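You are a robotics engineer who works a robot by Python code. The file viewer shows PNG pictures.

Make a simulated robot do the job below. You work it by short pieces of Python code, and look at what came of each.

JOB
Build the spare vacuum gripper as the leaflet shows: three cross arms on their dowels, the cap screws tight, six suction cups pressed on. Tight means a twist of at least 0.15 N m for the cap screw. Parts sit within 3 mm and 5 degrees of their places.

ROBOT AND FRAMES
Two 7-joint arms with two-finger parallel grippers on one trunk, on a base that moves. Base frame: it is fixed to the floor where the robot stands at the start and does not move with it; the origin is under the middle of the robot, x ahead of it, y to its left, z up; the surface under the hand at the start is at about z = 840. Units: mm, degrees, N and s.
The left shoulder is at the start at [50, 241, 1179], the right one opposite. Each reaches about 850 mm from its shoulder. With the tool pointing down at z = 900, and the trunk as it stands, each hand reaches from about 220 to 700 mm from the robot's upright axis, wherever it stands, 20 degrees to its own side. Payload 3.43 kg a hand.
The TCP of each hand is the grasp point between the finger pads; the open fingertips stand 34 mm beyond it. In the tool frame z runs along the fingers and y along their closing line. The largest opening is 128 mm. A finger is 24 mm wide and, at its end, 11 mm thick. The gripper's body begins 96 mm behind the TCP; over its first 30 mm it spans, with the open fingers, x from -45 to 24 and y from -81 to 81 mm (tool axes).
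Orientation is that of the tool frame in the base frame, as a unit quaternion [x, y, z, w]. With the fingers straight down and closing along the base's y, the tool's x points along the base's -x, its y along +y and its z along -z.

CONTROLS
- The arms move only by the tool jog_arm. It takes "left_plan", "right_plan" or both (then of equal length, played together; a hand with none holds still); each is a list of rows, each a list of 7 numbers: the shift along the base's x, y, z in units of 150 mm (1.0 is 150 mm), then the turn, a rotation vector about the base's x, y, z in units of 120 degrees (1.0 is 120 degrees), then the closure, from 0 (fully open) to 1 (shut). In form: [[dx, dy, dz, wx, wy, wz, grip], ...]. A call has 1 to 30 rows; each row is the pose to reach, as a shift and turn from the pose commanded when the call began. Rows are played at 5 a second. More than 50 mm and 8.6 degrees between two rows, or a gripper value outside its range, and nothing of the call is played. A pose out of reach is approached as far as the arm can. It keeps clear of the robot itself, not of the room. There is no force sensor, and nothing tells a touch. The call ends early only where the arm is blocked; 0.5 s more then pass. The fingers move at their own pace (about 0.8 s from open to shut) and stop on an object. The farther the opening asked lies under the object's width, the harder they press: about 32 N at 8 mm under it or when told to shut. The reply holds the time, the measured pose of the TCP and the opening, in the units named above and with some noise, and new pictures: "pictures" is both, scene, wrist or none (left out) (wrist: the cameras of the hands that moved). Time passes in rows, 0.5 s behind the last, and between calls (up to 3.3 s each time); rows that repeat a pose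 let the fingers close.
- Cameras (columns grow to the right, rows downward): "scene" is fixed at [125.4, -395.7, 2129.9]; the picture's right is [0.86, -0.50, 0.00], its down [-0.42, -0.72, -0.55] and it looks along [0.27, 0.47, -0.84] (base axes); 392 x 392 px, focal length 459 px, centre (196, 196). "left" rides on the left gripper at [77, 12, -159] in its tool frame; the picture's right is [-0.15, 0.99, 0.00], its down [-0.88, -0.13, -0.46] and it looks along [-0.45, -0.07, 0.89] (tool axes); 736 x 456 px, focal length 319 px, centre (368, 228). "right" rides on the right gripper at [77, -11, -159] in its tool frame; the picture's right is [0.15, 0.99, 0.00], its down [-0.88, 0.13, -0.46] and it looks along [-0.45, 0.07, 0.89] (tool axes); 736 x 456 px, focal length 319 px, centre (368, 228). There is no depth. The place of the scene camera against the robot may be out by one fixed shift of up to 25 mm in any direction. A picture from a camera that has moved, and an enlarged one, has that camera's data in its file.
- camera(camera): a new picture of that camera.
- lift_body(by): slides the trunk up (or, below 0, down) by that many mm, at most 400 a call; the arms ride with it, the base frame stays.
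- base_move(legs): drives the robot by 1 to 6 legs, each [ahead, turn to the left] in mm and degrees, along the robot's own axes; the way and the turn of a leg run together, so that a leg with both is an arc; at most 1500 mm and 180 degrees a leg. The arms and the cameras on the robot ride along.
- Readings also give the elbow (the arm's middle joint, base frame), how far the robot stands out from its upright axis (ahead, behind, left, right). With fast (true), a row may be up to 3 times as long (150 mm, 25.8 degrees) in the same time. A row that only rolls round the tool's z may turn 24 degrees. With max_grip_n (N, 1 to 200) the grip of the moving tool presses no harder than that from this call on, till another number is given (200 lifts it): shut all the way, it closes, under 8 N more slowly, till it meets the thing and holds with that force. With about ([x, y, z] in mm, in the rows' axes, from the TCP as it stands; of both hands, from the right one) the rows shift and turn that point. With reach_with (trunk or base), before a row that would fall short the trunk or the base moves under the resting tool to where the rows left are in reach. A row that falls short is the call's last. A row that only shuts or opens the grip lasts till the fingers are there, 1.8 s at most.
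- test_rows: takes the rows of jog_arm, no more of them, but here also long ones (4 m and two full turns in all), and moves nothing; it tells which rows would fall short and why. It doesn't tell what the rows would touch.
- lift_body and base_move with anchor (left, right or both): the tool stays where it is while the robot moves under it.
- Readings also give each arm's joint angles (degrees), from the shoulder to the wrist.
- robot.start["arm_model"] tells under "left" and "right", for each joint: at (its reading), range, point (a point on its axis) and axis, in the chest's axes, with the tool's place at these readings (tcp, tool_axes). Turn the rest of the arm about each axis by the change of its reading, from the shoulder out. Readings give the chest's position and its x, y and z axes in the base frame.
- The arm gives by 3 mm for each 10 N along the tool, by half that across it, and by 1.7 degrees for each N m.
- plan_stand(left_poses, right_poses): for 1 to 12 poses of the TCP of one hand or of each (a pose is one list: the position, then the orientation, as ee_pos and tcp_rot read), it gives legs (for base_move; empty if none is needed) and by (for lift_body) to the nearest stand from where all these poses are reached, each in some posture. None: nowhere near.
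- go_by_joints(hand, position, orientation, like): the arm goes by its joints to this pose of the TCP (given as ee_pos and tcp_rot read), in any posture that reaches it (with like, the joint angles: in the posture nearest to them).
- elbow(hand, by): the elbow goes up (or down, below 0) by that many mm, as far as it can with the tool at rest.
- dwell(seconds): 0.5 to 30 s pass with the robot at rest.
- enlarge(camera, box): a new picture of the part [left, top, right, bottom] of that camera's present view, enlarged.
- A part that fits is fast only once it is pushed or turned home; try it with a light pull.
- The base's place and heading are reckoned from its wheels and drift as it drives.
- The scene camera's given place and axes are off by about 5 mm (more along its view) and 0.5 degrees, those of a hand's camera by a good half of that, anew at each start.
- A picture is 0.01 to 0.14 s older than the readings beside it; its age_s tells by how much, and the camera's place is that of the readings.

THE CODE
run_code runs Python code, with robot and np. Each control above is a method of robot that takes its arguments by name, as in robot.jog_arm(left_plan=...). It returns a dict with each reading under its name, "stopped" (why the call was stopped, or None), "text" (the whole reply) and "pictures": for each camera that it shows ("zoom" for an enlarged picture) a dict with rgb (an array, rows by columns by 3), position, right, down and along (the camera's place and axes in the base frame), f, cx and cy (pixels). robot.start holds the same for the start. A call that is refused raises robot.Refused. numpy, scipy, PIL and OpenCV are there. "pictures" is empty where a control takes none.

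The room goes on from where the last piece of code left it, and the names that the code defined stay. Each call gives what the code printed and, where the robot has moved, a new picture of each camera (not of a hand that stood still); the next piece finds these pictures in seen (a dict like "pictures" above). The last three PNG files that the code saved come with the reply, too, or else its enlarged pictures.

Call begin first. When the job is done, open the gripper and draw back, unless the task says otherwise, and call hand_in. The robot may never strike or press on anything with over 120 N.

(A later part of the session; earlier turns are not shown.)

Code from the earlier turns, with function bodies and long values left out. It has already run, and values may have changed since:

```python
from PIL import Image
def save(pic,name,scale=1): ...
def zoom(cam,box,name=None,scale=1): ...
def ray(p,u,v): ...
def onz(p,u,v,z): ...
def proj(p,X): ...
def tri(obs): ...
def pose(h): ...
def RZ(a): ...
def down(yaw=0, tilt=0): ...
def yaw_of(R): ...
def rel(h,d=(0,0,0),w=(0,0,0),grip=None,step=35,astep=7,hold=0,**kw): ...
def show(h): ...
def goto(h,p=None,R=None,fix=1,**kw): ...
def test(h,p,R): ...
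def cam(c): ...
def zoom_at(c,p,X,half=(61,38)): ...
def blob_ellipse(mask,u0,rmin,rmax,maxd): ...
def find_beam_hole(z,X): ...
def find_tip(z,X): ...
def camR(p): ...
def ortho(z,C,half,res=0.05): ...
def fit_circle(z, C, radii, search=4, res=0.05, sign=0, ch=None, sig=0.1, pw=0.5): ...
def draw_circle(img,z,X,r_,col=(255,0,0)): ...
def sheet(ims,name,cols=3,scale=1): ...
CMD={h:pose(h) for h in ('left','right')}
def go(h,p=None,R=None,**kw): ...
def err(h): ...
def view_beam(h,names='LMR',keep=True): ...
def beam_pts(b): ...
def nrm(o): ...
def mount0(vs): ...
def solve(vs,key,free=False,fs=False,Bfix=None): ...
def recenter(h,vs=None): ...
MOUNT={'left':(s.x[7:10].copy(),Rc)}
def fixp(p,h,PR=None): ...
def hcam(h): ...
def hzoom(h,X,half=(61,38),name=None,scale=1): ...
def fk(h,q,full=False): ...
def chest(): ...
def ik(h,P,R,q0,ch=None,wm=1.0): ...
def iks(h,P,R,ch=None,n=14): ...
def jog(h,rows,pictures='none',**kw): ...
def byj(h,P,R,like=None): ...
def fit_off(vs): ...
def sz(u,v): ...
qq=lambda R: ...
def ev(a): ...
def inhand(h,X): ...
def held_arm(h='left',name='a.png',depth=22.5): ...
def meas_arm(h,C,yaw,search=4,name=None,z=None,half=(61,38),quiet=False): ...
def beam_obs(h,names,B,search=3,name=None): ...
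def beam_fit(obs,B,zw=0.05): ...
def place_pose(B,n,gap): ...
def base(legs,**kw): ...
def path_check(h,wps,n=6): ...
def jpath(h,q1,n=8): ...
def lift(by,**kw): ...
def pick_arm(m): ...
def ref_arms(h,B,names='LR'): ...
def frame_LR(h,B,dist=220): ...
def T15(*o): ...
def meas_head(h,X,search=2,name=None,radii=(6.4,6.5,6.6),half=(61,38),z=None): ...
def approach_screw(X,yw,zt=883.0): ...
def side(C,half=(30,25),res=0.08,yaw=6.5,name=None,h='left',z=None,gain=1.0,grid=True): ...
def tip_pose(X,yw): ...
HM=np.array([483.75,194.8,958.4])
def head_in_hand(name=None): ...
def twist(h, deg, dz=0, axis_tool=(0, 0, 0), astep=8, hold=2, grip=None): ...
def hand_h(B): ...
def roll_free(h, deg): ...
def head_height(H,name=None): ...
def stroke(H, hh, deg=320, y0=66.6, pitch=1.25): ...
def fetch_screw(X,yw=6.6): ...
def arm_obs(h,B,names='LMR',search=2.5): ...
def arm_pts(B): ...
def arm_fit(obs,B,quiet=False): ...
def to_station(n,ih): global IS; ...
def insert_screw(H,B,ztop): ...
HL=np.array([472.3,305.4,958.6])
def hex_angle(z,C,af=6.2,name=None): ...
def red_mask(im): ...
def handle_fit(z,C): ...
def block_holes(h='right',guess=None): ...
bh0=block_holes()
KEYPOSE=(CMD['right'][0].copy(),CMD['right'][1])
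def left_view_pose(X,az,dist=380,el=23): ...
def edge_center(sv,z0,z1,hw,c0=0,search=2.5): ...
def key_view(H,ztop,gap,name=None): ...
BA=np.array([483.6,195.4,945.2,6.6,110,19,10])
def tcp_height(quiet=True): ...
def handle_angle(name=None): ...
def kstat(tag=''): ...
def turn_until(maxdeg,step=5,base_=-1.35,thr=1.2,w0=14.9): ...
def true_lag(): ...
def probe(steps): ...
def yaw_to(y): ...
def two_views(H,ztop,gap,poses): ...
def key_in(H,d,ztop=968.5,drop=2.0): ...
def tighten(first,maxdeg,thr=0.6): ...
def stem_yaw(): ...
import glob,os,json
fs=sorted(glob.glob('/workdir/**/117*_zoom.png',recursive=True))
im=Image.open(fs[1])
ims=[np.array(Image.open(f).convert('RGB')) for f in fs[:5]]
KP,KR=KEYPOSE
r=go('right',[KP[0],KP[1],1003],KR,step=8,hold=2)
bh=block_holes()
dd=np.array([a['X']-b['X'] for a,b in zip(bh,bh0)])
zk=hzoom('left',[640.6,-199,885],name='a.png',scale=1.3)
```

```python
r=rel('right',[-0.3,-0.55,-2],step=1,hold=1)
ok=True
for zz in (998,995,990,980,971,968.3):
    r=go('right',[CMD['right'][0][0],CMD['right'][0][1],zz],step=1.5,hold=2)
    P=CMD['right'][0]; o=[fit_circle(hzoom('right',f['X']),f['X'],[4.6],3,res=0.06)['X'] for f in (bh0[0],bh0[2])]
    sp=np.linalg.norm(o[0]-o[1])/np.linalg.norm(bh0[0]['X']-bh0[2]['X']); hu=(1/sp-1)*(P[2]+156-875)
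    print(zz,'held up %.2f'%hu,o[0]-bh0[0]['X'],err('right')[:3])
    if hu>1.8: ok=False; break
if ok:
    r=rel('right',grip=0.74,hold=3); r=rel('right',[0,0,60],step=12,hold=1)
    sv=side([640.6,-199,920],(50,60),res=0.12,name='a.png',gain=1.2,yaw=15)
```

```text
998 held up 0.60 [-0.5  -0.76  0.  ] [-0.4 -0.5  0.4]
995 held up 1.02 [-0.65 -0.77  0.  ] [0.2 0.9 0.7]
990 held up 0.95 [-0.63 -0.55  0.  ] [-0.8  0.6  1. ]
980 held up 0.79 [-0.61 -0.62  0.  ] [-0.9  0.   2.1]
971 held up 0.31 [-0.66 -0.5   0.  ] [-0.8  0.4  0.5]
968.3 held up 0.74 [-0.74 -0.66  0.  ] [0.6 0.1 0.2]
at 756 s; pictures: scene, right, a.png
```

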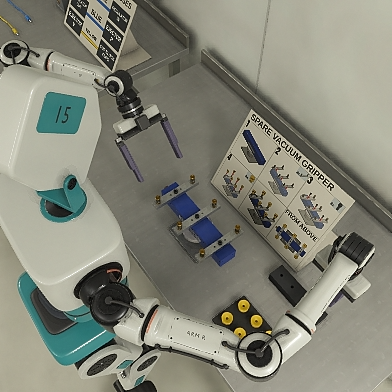

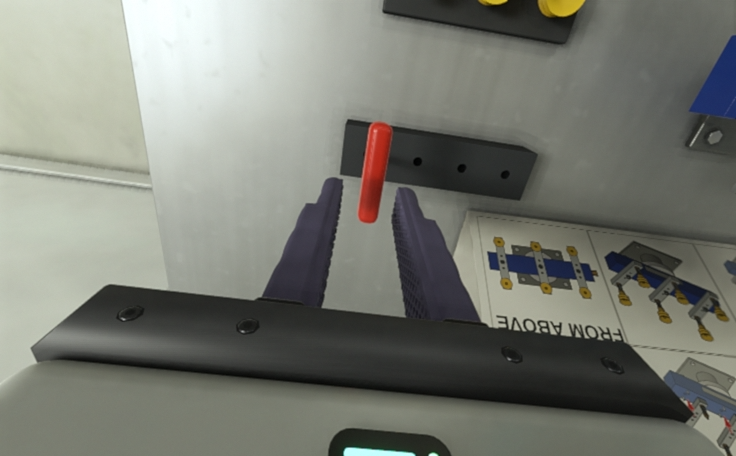

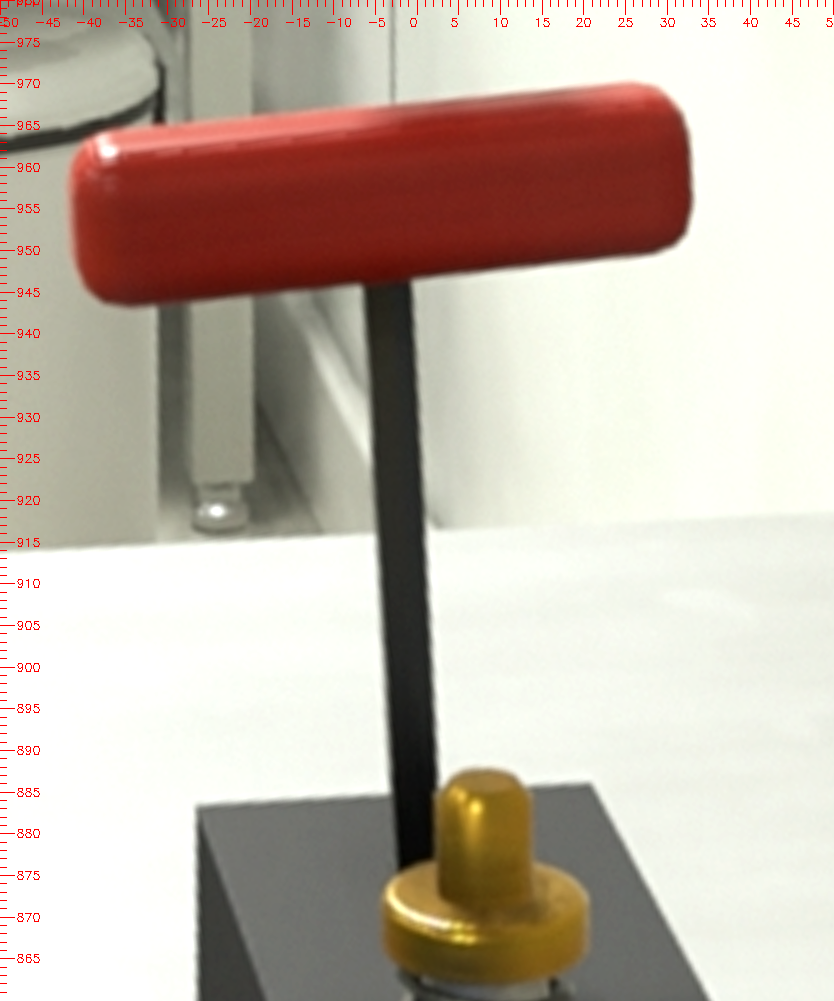

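```python
r=go('right',[600,-170,1040],down(0),step=20,grip=0.3)
r=go('right',[455,-140,1010],down(6.6),step=20,hold=2); show('right')
pU1=hcam('right')
r=go('right',[440,-90,960],down(6.6),step=20,hold=2); show('right')
pU2=hcam('right'); zU2=hzoom('right',[430,-205,870],(80,50),'a.png',1.4)
zU3=hzoom('right',[477,-87,870],(61,38),'b.png',1.4)
save(pU1,'c.png',1.5)
```

```text
right [ 455.  -140.6 1010.7] yaw 6.7 toolz [0.004, -0.002, -1.0] w 89.2 J [94.1, 84.4, -84.2, 123.5, -84.3, 97.9, -142.0]
right [439.7 -91.3 961.2] yaw 6.8 toolz [0.002, -0.002, -1.0] w 89.2 J [87.9, 79.6, -87.7, 130.3, -90.3, 90.4, -130.8]
at 760 s; pictures: scene, right, a.png, b.png, c.png
```

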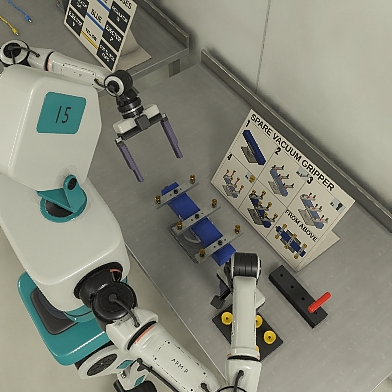

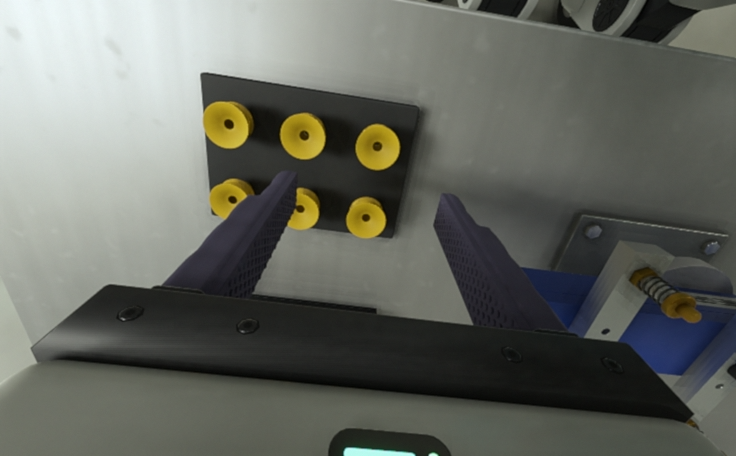

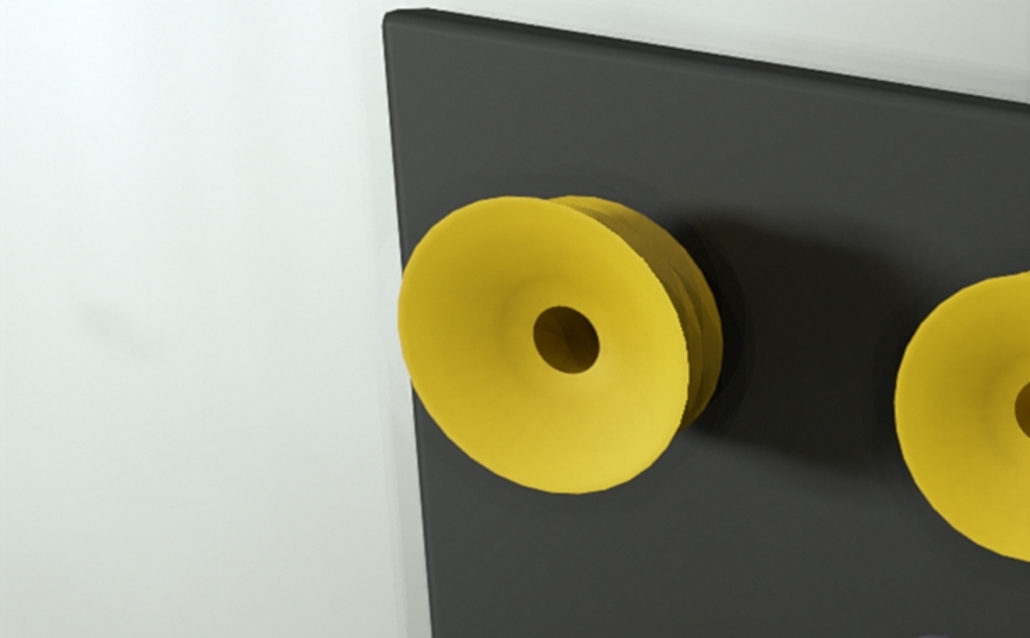

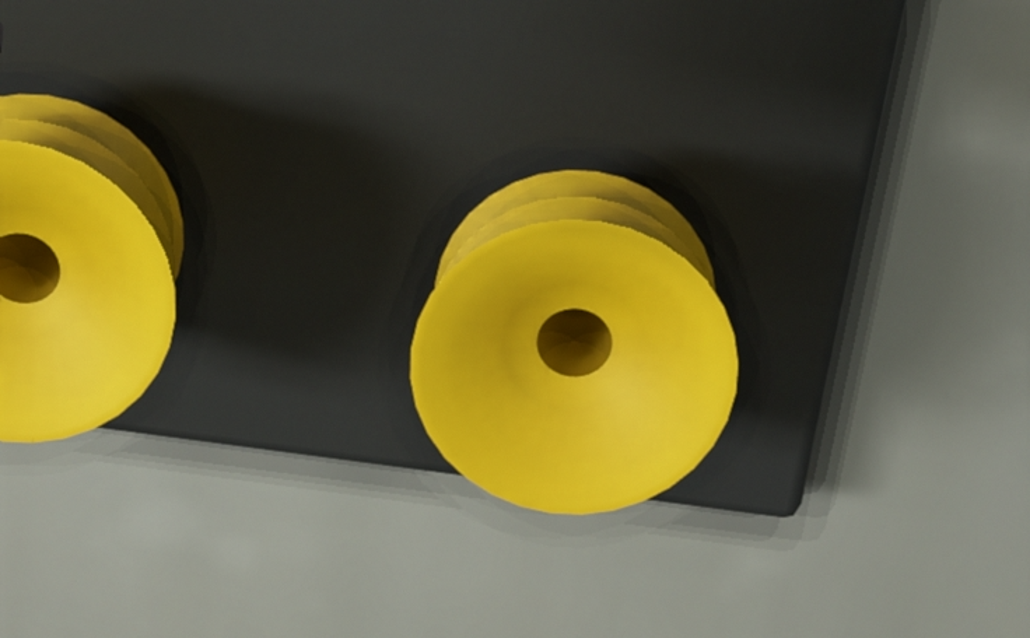

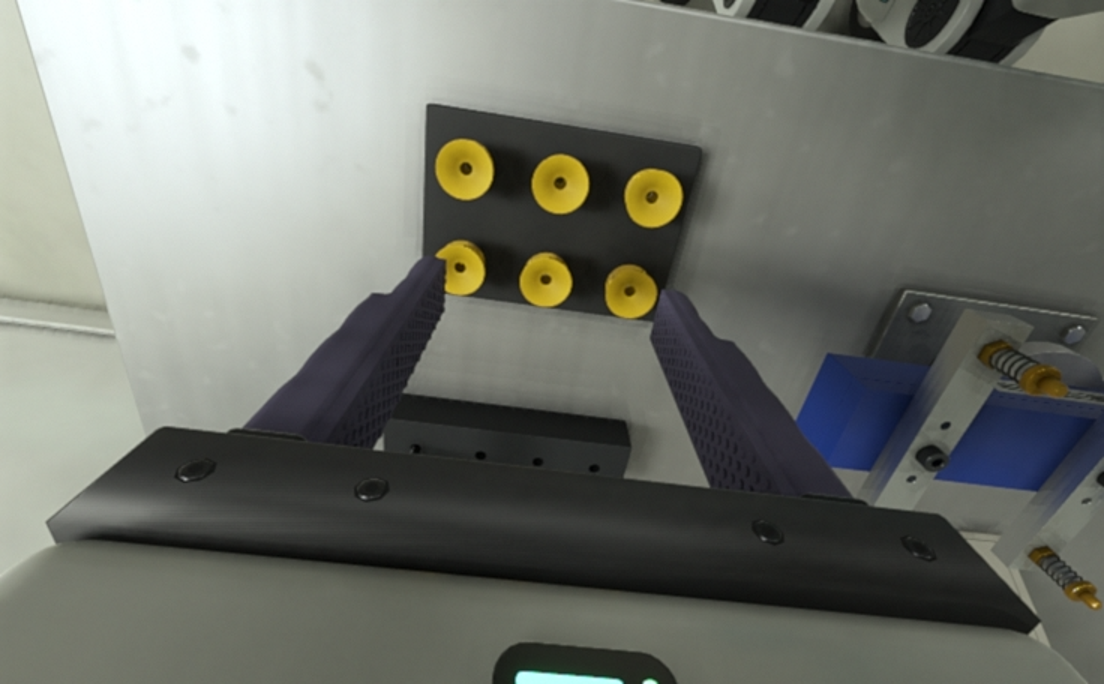

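```python
r=go('right',[520,-140,1000],down(6.6),step=20,hold=1)
Cc=np.array([365,440,1090.]); Rv=down(276,42); Pv=Cc-Rv.apply(MOUNT['left'][0]); print(Pv); path_check('left',[(Pv,Rv)])
Cc=np.array([380,500,1110.]); Pv=Cc-Rv.apply(MOUNT['left'][0]); print(Pv,test('left',Pv,Rv)); path_check('left',[(Pv,Rv)])
def cup_fit(z,X,search=4,radii=np.arange(15.5,18.6,0.25)):
    return fit_circle(z,np.array(X,float),radii,search,res=0.1,ch=[0.5,0.5,-1],sig=0.15,sign=1)
CU=[]
for (a,b) in [((653,198),(377,147)),((560,184),(303,136)),((464,170),(227,124)),((630,291),(366,217))]:
    X,e=tri([(pU1,a[0]/1.5,a[1]/1.5),(pU2,*b)]); print(X,e)
f=cup_fit(zU2,onz(zU2,544/1.4,345/1.4,880)); print(f['X'],f['r'],f['score'])
f=cup_fit(zU3,onz(zU3,574/1.4,367/1.4,880)); print(f['X'],f['r'],f['score'])
```

```text
[ 369.63  275.66 1020.63]
[ 369.63  275.66 1020.63] [ 82.  60. -83. 140. -85.  52. 169.] 0.0 3 [ 258.  717. 1180.]
[ 384.63  335.66 1040.63] every row is in reach
[ 384.63  335.66 1040.63] [ 89.  71. -86. 136. -68.  55. 150.] 0.0 8 [ 201.  742. 1202.]
[415.16 -89.69 880.77] [0.2 0.2]
[ 422.18 -143.79  878.21] [0.2 0.2]
[ 429.65 -199.53  873.53] [0.1 0.1]
[474.59 -82.06 875.27] [0. 0.]
[ 429.42 -198.07  880.  ] 16.0 13.1868925
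[476.12 -81.58 880.  ] 16.0 13.160476
at 762 s; pictures: scene, right
```

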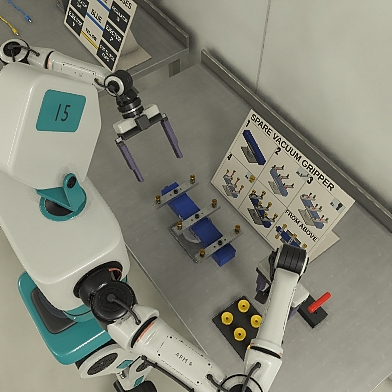

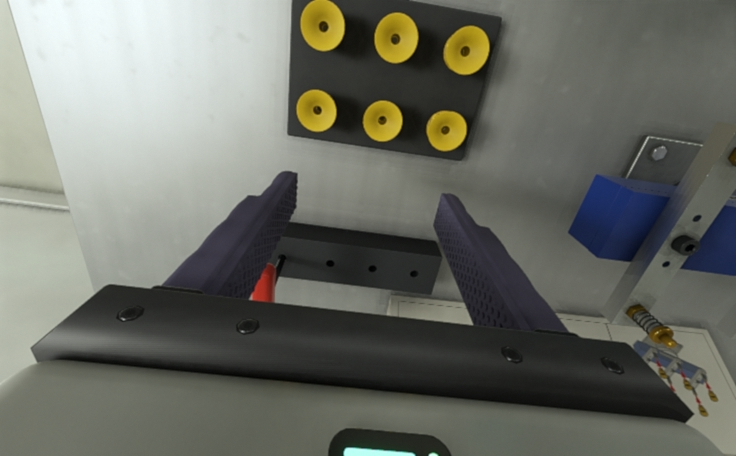

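```python
r=go('right',[480,-260,1030],down(-20),step=25)
r=go('right',[470,-290,1010],down(-150),step=25)
r=go('right',[470,-290,1010],down(-263.4),step=25)
Rv=down(96.6,38); Pv=np.array([465,-300,935.]); print(test('right',Pv,Rv))
r=go('right',Pv,Rv,step=15,astep=5,hold=2); show('right')
zc=hzoom('right',[429.4,-198,862],name='b.png',scale=1.3)
pV=hcam('right'); c=pV['position']; a=np.degrees(np.arctan2(c[1]+198,c[0]-429.4))-90
sv=side([429.4,-198,862],(25,28),res=0.07,yaw=a,z=zc,name='a.png',h='right'); print(c,np.degrees(np.arctan2(c[2]-862,np.hypot(c[0]-429.4,c[1]+198))))
```

```text
every row is in reach
right [ 464.4 -299.8  936.3] yaw 96.7 toolz [-0.067, 0.611, -0.788] w 89.2 J [66.7, 88.1, -81.5, 66.5, -50.2, 92.8, 62.5]
[ 494.12 -453.43 1011.48] 29.56536581569703
at 774 s; pictures: scene, right, b.png, a.png
```

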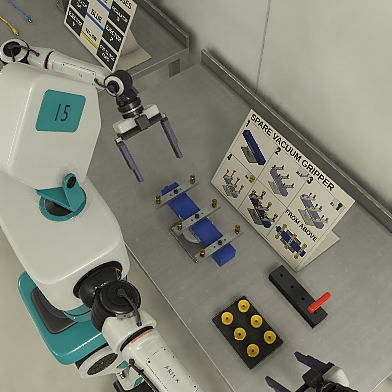

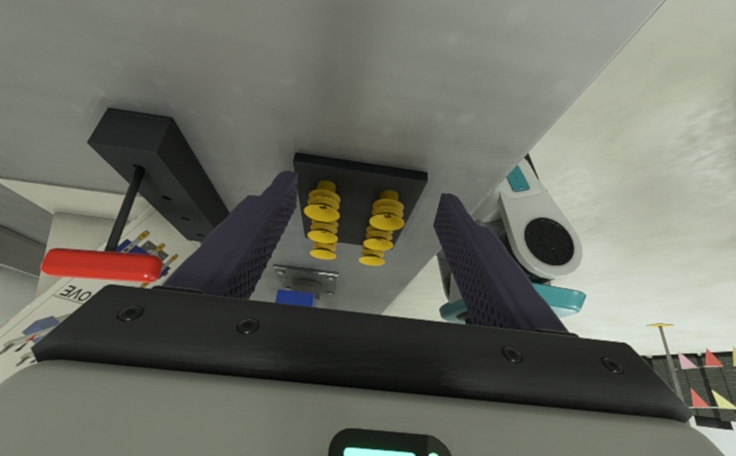

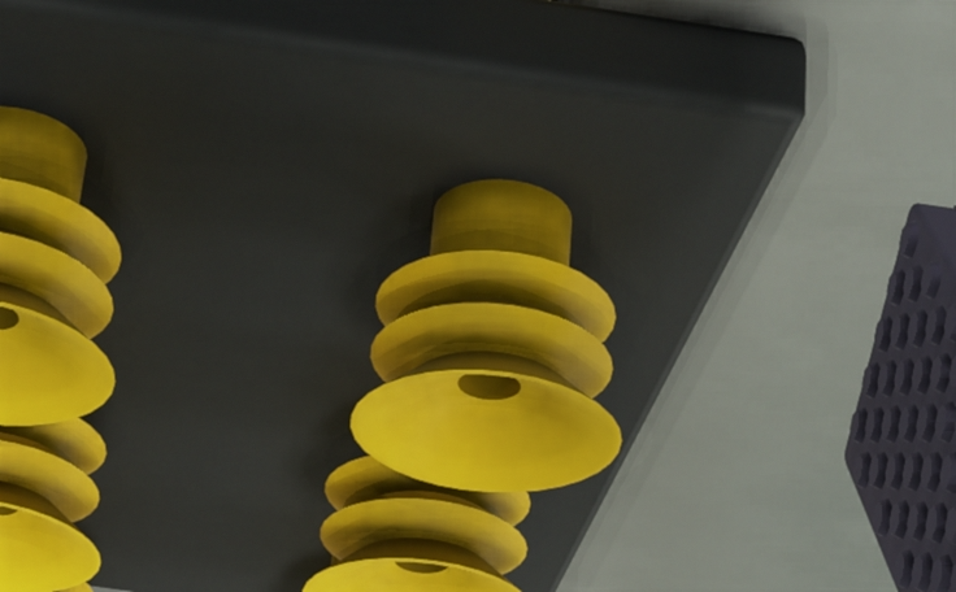

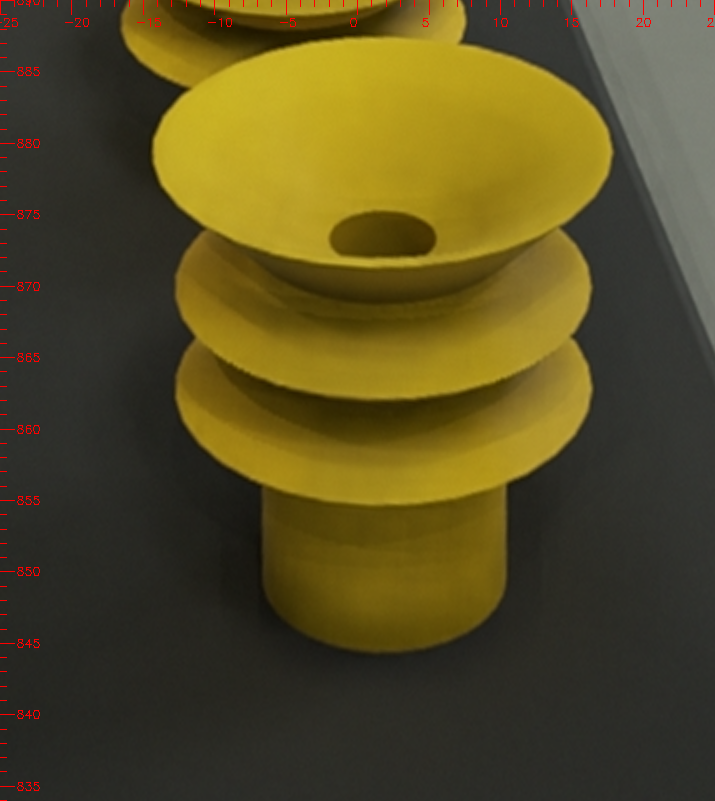

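```python
r=go('right',[470,-290,1010],down(96.6),step=20,astep=5); assert not r['stopped']
r=go('right',[475,-250,1010],down(-150),step=25,astep=7); assert not r['stopped']
r=go('right',[480,-142,990],down(-40),step=25,astep=7); assert not r['stopped']
r=go('right',[480,-142,990],down(6.6),step=25,grip=0.3,hold=2); show('right'); print(err('right'))
CUPS={}
for nm,X in {'a1':(416,-89),'a2':(422.5,-143.5),'a3':(429.4,-198),'b1':(476,-81.6),'b2':(482.5,-136.3),'b3':(489,-191)}.items():
    X=np.array([*X,879.5]); f=cup_fit(hzoom('right',X),X,4,[15.8,16,16.2]); CUPS[nm]=f['X']; print(nm,f['X'],f['r'],f['score'])
for nm in CUPS: print(nm,test('right',[*CUPS[nm][:2],892],down(6.6)))
```

```text
right [ 480.1 -143.6  991.4] yaw 6.9 toolz [0.002, -0.002, -1.0] w 89.2 J [65.2, 79.8, -57.9, 118.6, -90.2, 98.7, -144.2]
[ 0.1  -1.6   1.4  -0.11 -0.12  0.28]
a1 [415.78 -88.37 879.5 ] 16.0 12.893712
a2 [ 422.1  -143.32  879.5 ] 16.0 15.228547
a3 [ 428.41 -198.16  879.5 ] 16.0 14.838925
b1 [475.64 -81.52 879.5 ] 16.0 11.111831
b2 [ 481.95 -136.43  879.5 ] 16.0 12.733041
b3 [ 488.23 -191.27  879.5 ] 16.0 12.83744
a1 every row is in reach
a2 every row is in reach
a3 every row is in reach
b1 every row is in reach
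b2 every row is in reach
b3 every row is in reach
at 786 s; pictures: scene, right, 1241_zoom.png, 1242_zoom.png, 1243_zoom.png
```

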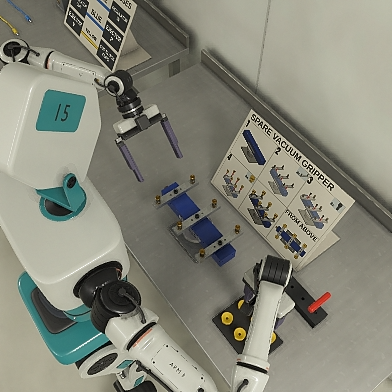

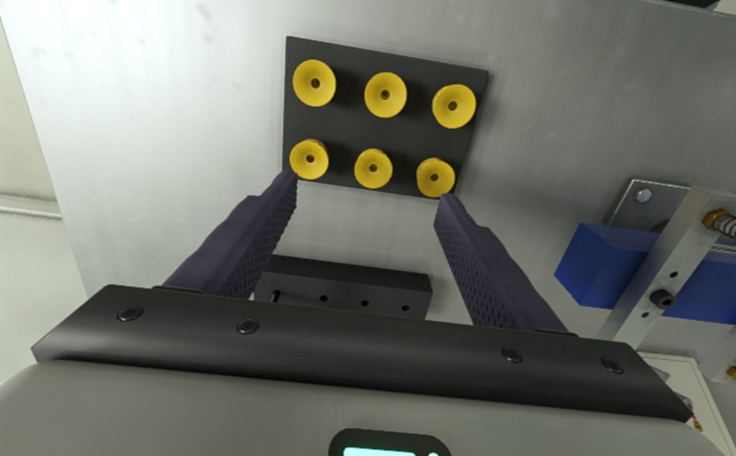

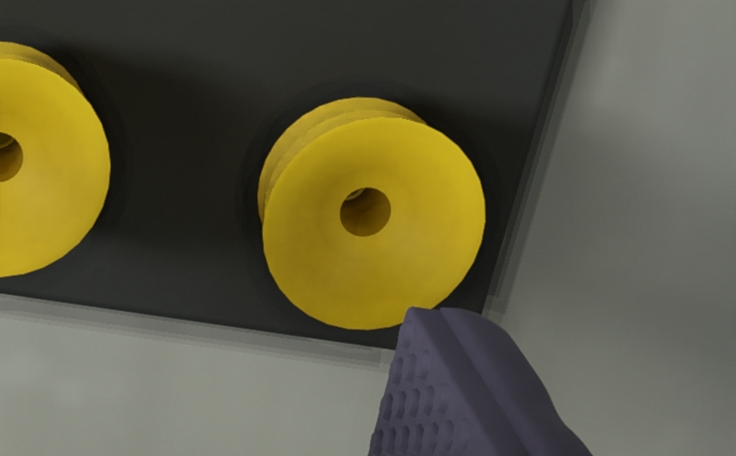

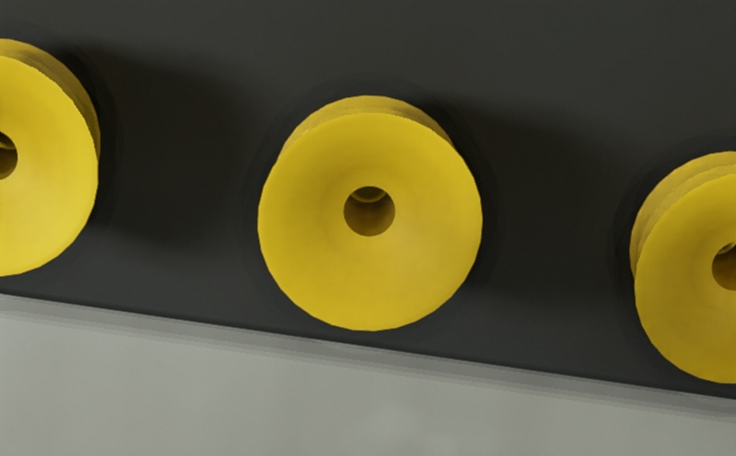

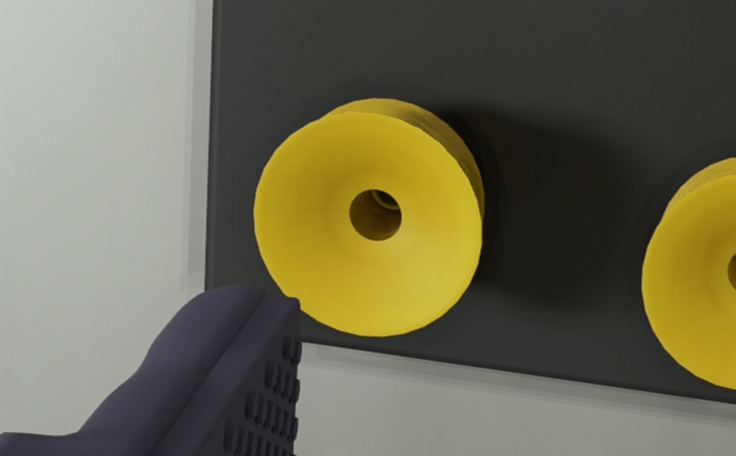

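```python
r=go('left',[440,480,1065],down(276,42),step=20,hold=2); show('left')
r=go('right',[480,-100,1070],down(6.6),step=25)
r=go('right',[483.5,195,1070],down(6.6),step=25,hold=2); show('right')
FREE=set(); BA=arm_fit(arm_obs('right',BA),BA)
sv=side(HL+61*ev(6.6)+[0,0,25],(20,30),res=0.07,name='a.png')
sv=side(HL-61*ev(6.6)+[0,0,25],(20,30),res=0.07,name='b.png')
z=hzoom('right',HM-61*ev(6.6)+[0,0,40],name='c.png',scale=1.3)
```

```text
left [ 439.6  481.1 1064.7] yaw -83.8 toolz [0.074, -0.664, -0.744] w 128.2 J [116.7, 80.7, -111.9, 113.4, -48.1, 70.6, 117.3]
right [ 483.3  194.1 1071.5] yaw 6.8 toolz [0.0, 0.0, -1.0] w 89.2 J [99.8, 20.8, -81.7, 101.7, -78.6, 99.7, -99.1]
arms [483.69 196.12 943.35   6.5 ] ['L-', 'L+', 'M-', 'M+', 'R-', 'R+'] rms 0.216
at 793 s; pictures: scene, right, left, a.png, b.png, c.png
```

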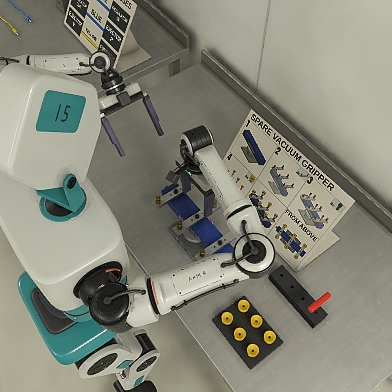

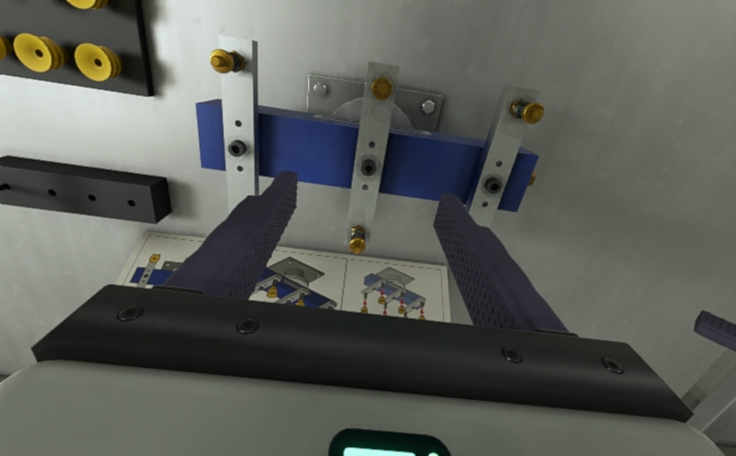

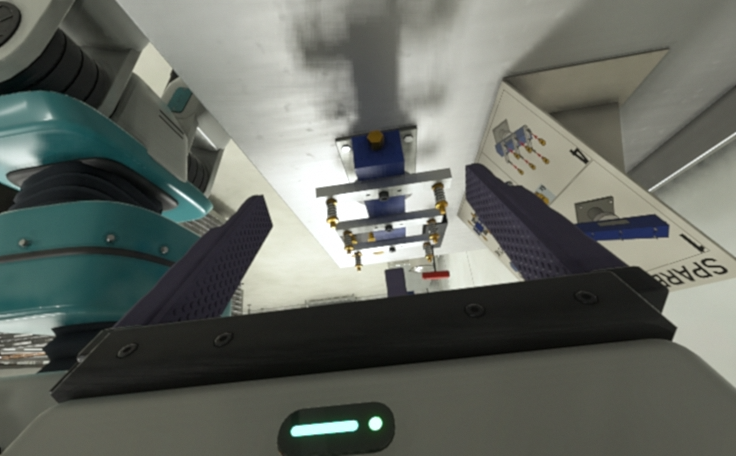

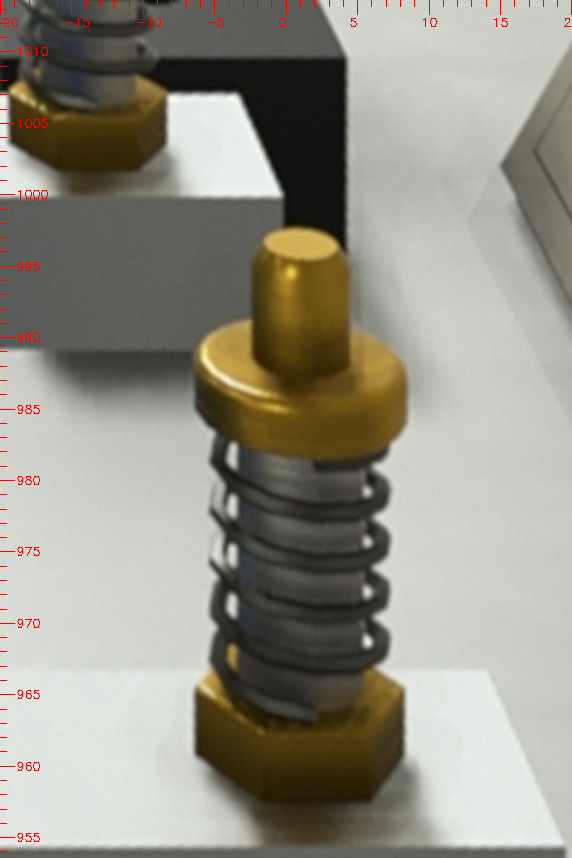

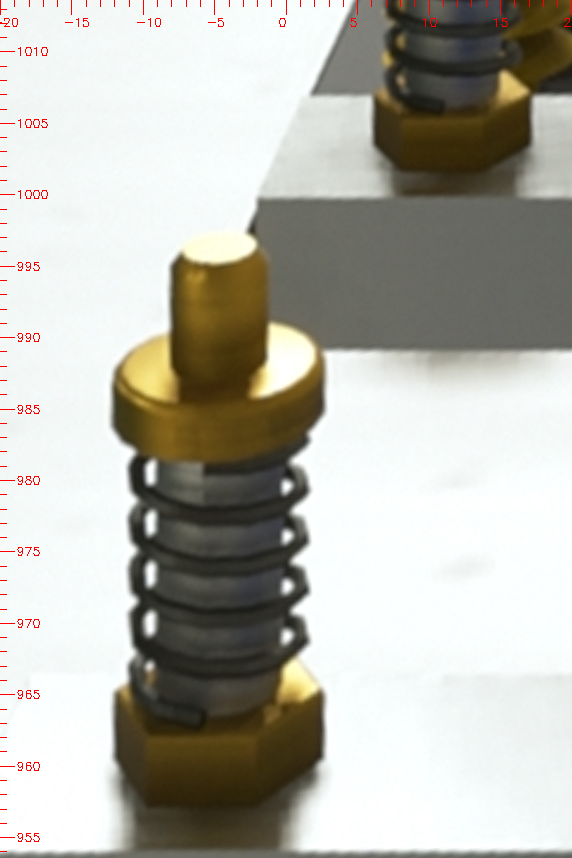

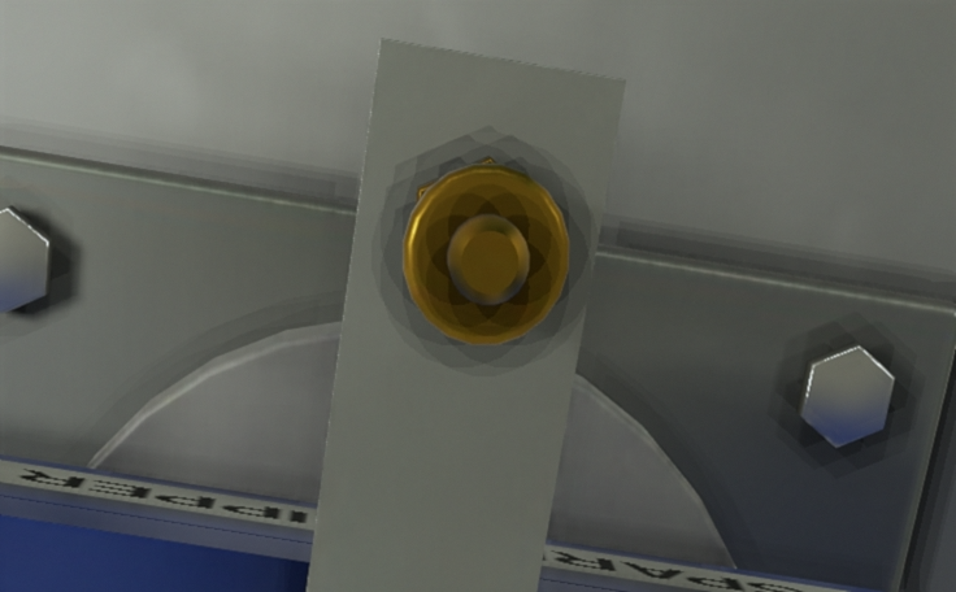

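```python
LIPZ=12.0
def cup_in_hand(name=None,search=2.5):
    P,R=CMD['right']; z=hzoom('right',P+R.apply([0,0,LIPZ]),(61,38))
    f=fit_circle(z,P+R.apply([0,0,LIPZ]),[15.7,15.85,16,16.15,16.3],search,res=0.08,ch=[0.5,0.5,-1],sig=0.12,sign=1)
    g=fit_circle(z,f['X']+R.apply([0,0,6.0]),[3.6,3.75,3.9],2,res=0.05,ch=[1,1,0],sig=0.1,sign=-1)
    if name:
        img=z['rgb'].copy(); draw_circle(img,z,f['X'],f['r']); draw_circle(img,z,g['X'],g['r']); save(img,name,1.2)
    a,b=inhand('right',f['X']),inhand('right',g['X']); print('lip',a,f['r'],round(float(f['score']),1),'bore',b,g['r'],round(float(g['score']),1)); return a,b
def fetch_cup(nm,yw=6.6):
    X=CUPS[nm].copy(); X[2]=880.3
    r=go('right',[*CMD['right'][0][:2],max(1080,CMD['right'][0][2])],step=25,grip=0.68); assert not r['stopped']
    r=go('right',[X[0]+15,max(X[1],-130),1060],down(yw),step=25); assert not r['stopped']
    r=go('right',[X[0],X[1],960],down(yw),step=18); assert not r['stopped']
    r=go('right',[X[0],X[1],925],down(yw),step=12,hold=2); assert not r['stopped']
    f=cup_fit(hzoom('right',X),X,3,[15.8,16,16.2]); print(f['X'],f['r'],f['score']); X=f['X']
    r=go('right',[X[0],X[1],X[2]+LIPZ],down(yw),step=6,hold=2); assert not r['stopped']
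    a,b=cup_in_hand()
    d=CMD['right'][1].apply(a-[0.1,0.3,LIPZ])
    if np.linalg.norm(d)>0.6: rel('right',[d[0],d[1],0],hold=2); a,b=cup_in_hand()
    assert np.linalg.norm(a[:2])<1.6
    r=rel('right',grip=0.735,hold=1); r=rel('right',grip=1.0,hold=3); print('w',r['right_gripper_width']); cup_in_hand()
    r=rel('right',[0,0,18],step=3); r=rel('right',[0,0,50],step=12,hold=2); print('w',r['right_gripper_width'],err('right'),r['right_joint angles'])
    return cup_in_hand('a.png')
ca,cb=fetch_cup('b1')
```

```text
[476.12 -81.82 880.3 ] 16.0 11.517326
lip [-0.2  -0.34 12.  ] 16.0 12.5 bore [-0.01 -0.37 18.  ] 3.75 13.0
lip [ 0.56  0.33 12.  ] 16.0 12.1 bore [ 0.73  0.3  18.  ] 3.75 12.3
w 29.9
lip [ 0.57  0.28 12.  ] 16.0 9.8 bore [ 0.76  0.26 18.  ] 3.75 10.3
w 29.9 [-1.49  0.63  1.2   0.01 -0.23  0.17] [80.0, 73.3, -79.7, 122.8, -92.2, 92.0, -132.3]
lip [ 0.61  0.31 12.  ] 15.85 8.0 bore [ 0.77  0.26 18.  ] 3.75 12.7
at 807 s; pictures: scene, right, a.png
```

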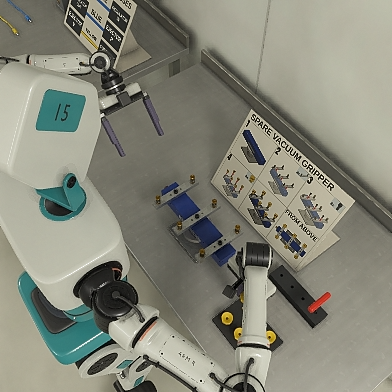

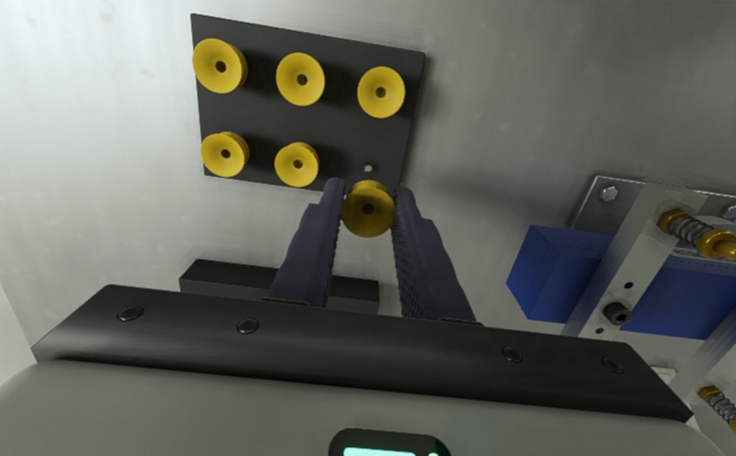

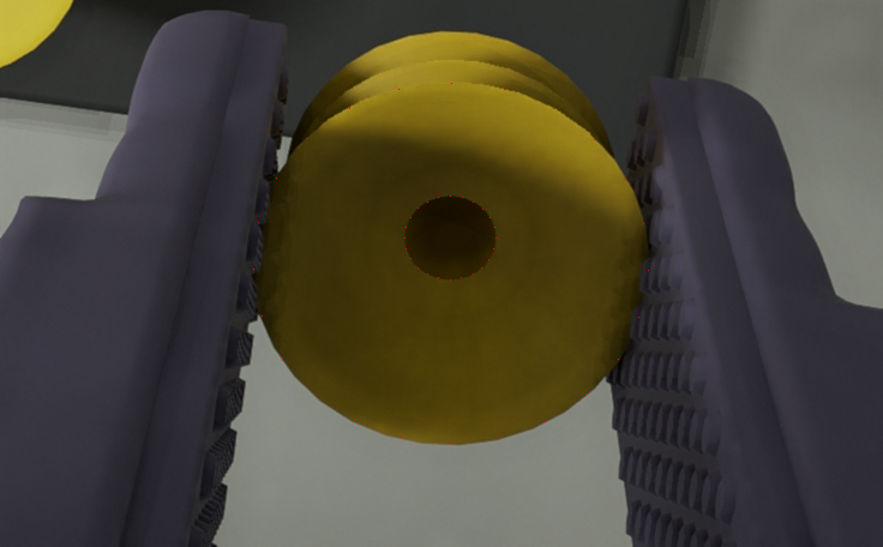

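```python
STZ={'L':958.8,'M':958.2,'R':957.8}; HH={'L':np.array([471.6,305.1,0]),'M':np.array([483.7,195.4,0]),'R':np.array([496.2,86.2,0])}
def stem_xy(n,sg): X=HH[n]+sg*64*ev(6.6); X[2]=STZ[n]+36; return X
def cup_pose(X,gap,ca): R=down(6.6); return np.array(X,float)+[0,0,gap]-R.apply([ca[0],ca[1],42.0]),R
def cup_side(X,name=None,half=(22,30),zc=8):
    c=CMD['left'][0]+CMD['left'][1].apply(MOUNT['left'][0]); a=np.degrees(np.arctan2(c[1]-X[1],c[0]-X[0]))-90
    return side(X+[0,0,zc],half,res=0.07,yaw=a,name=name),a
def to_stem(n,sg,ca):
    X=stem_xy(n,sg)
    r=go('right',[CMD['right'][0][0]+10,max(CMD['right'][0][1],-140),1040],down(6.6),step=25); assert not r['stopped']
    r=go('right',[max(CMD['right'][0][0],470),-60,1084],down(6.6),step=25); assert not r['stopped']
    P,R=cup_pose(X,1084-42-X[2],ca); r=go('right',P,R,step=25,hold=2); assert not r['stopped']
    z=hzoom('right',X); f=fit_circle(z,X,[2.5,2.6,2.7],2.5,res=0.05,ch=[1,0.5,0]); g=fit_circle(z,f['X']-[0,0,8.6],[7.3,7.45,7.6],1.5,res=0.06,ch=[1,0.5,-1])
    img=z['rgb'].copy(); draw_circle(img,z,f['X'],f['r']); draw_circle(img,z,g['X'],g['r']); save(img,'b.png')
    print('stem tip',f['X'],f['r'],round(float(f['score']),1),'collar',g['X'],g['r'],round(float(g['score']),1),'expected',X)
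    X[:2]=f['X'][:2] if f['score']>5 else g['X'][:2]
    P,R=cup_pose(X,3,ca); r=go('right',P,R,step=10,hold=2); assert not r['stopped']
    cup_side(X,'a.png'); show('right'); return X
XS=to_stem('L',1,ca)
```

```text
stem tip [534.95 313.07 994.8 ] 2.7 7.1 collar [534.68 313.27 986.2 ] 7.3 11.0 expected [535.18 312.46 994.8 ]
right [ 535.4  312.7 1041.2] yaw 6.7 toolz [0.004, 0.0, -1.0] w 29.9 J [97.9, -2.0, -86.3, 70.5, -83.8, 95.8, -108.4]
at 814 s; pictures: scene, right, b.png, a.png
```

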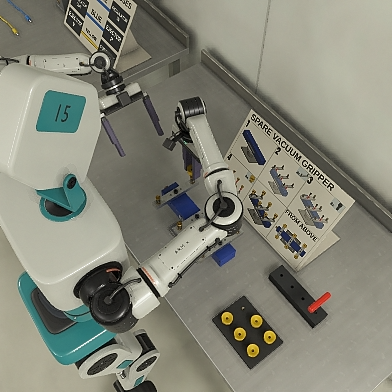

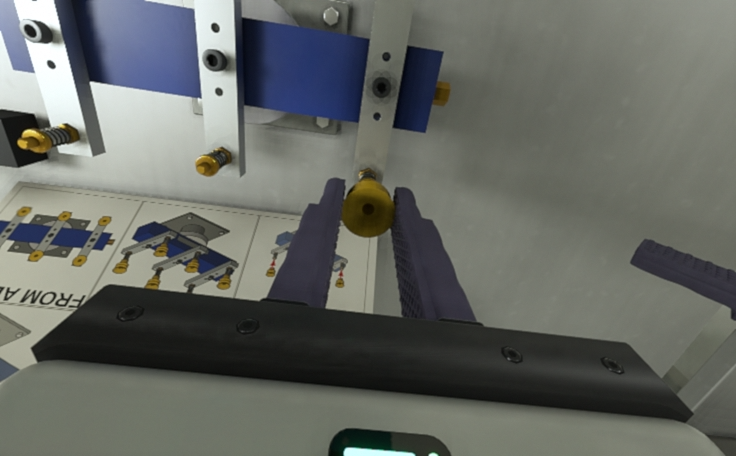

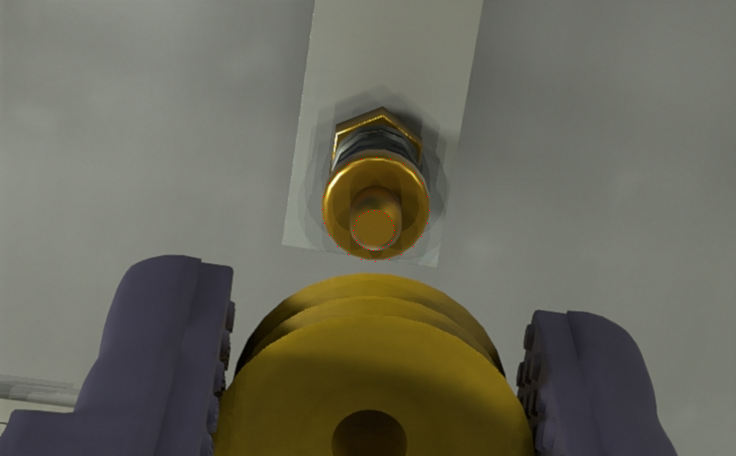

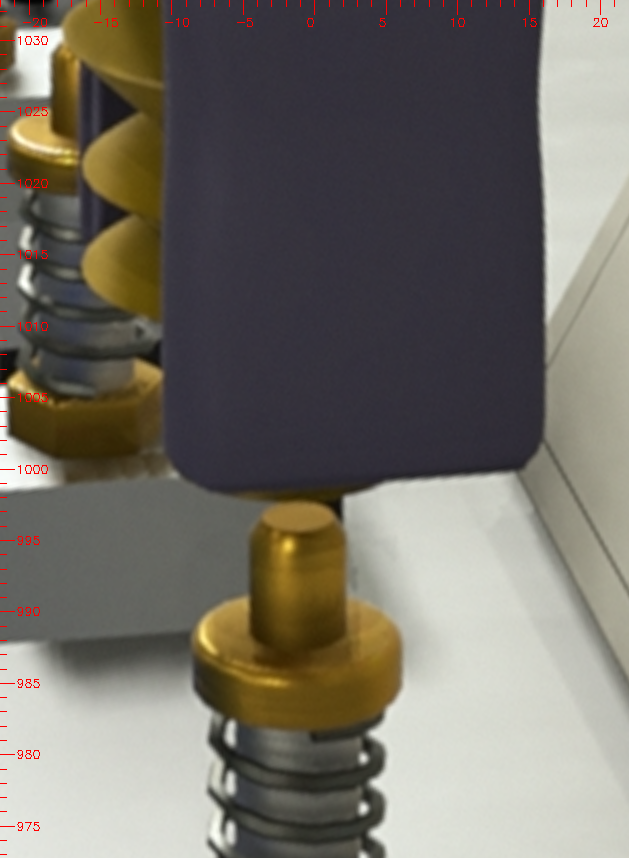

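```python
def lip_z(sv,x0):
    # height of the lower bellows' left tip in the side view
    im=sv['raw'].astype(float); a,b=sv['a'],sv['b']; return None
def press(X,steps,stop_hu=None):
    h0,B0=tcp_height(False); z0=CMD['right'][0][2]; out=[]
    for dz in steps:
        r=rel('right',[0,0,-dz],step=0.8,hold=2); h1,B1=tcp_height(); c=z0-CMD['right'][0][2]
        print('cmd %.1f real %.2f held %.2f'%(c,h0-h1,c-h0+h1),(B1-B0)[:2],'w',r['right_gripper_width'],end=' '); cup_in_hand(search=5); out.append((c,h0-h1))
        if r['stopped'] or (stop_hu and c-h0+h1>stop_hu): break
    return out
r=rel('right',[0.45,0.1,-1.5],step=1,hold=2)
o=press(XS,[2,2,2,2,2,2,2],stop_hu=2.5)
sv,a=cup_side(XS,'a.png')
```

```text
arms [484.32 196.67 942.94   6.61] ['L-', 'L+', 'M-', 'M+', 'R+'] rms 0.234
cmd 2.0 real 2.44 held -0.44 [-0.53 -0.48] w 29.9 lip [ 0.59  0.28 12.  ] 15.85 7.5 bore [ 0.75  0.25 18.  ] 3.75 12.7
cmd 4.0 real 4.18 held -0.18 [ 0.11 -0.82] w 29.9 lip [ 0.59  0.28 12.  ] 15.85 7.7 bore [ 0.75  0.25 18.  ] 3.75 13.4
cmd 6.0 real 6.56 held -0.56 [-0.35 -0.39] w 29.9 lip [ 0.58  0.29 12.  ] 15.85 7.6 bore [ 0.75  0.26 18.  ] 3.75 13.1
cmd 8.0 real 7.62 held 0.38 [-0.36 -0.35] w 29.9 lip [ 0.59  0.28 12.  ] 15.85 7.7 bore [ 0.75  0.26 18.  ] 3.75 13.2
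cmd 10.0 real 10.54 held -0.54 [-0.33 -0.3 ] w 29.9 lip [ 0.59  0.28 12.  ] 15.85 7.8 bore [ 0.75  0.26 18.  ] 3.75 13.7
cmd 12.0 real 11.42 held 0.58 [-0.36 -0.28] w 29.9 lip [ 0.59  0.29 12.  ] 15.85 7.7 bore [ 0.74  0.26 18.  ] 3.75 13.5
cmd 14.0 real 11.13 held 2.87 [-0.05 -0.07] w 29.9 lip [ 0.59  0.25 12.  ] 15.85 7.7 bore [ 0.72  0.24 18.  ] 3.75 12.8
at 823 s; pictures: scene, right, a.png
```

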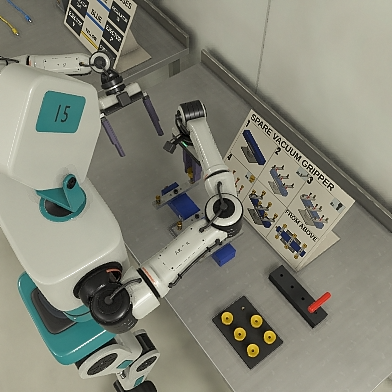

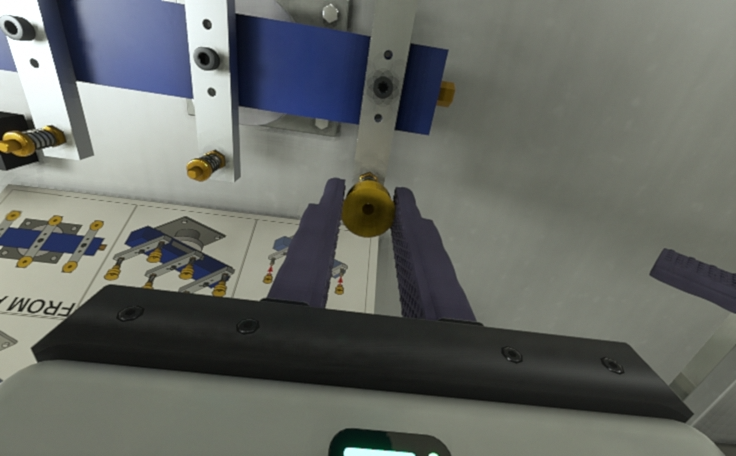

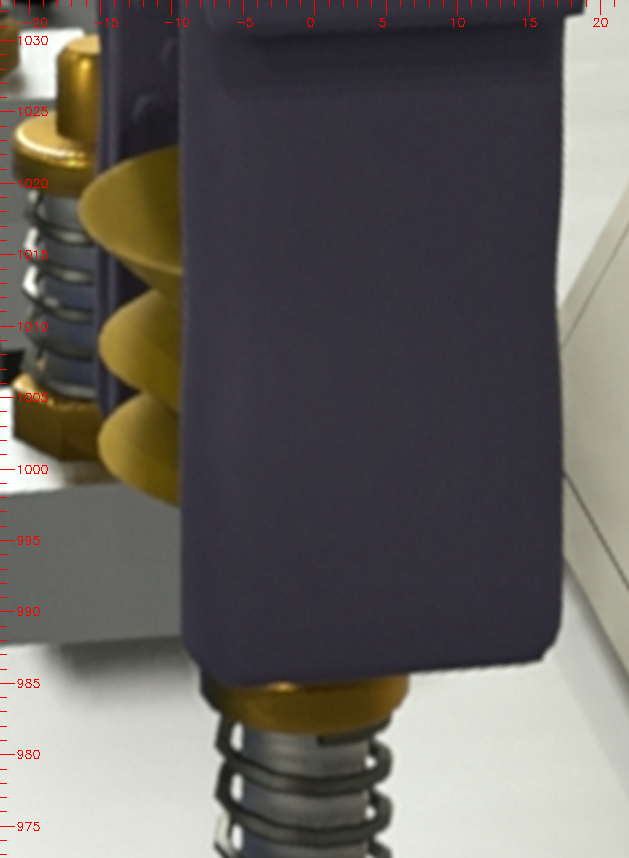

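```python
h0,B0=tcp_height(); z0=CMD['right'][0][2]
for dz in (-3,3,2.7,0.7,0.7,0.7):
    r=rel('right',[0,0,dz],step=0.8,hold=2); h1,B1=tcp_height(); print('cmd %.1f real %.2f'%(CMD['right'][0][2]-z0,h1-h0),end=' '); cup_in_hand(search=5)
sv,a=cup_side(XS,'a.png')
```

```text
cmd -3.0 real -0.57 lip [ 0.59  0.26 12.  ] 15.85 7.6 bore [ 0.73  0.23 18.  ] 3.75 12.9
cmd 0.0 real 0.03 lip [ 0.6   0.27 12.  ] 15.85 7.7 bore [ 0.73  0.24 18.  ] 3.75 13.0
cmd 2.7 real 0.11 lip [ 0.59  0.25 12.  ] 15.85 7.6 bore [ 0.72  0.24 18.  ] 3.75 12.8
cmd 3.4 real 0.13 lip [ 0.58  0.27 12.  ] 15.85 8.4 bore [ 0.72  0.24 18.  ] 3.75 14.2
cmd 4.1 real 0.19 lip [ 0.58  0.27 12.  ] 15.85 7.7 bore [ 0.71  0.24 18.  ] 3.75 12.9
cmd 4.8 real 0.24 lip [ 0.58  0.27 12.  ] 15.85 7.6 bore [ 0.71  0.24 18.  ] 3.75 12.8
at 829 s; pictures: scene, a.png
```

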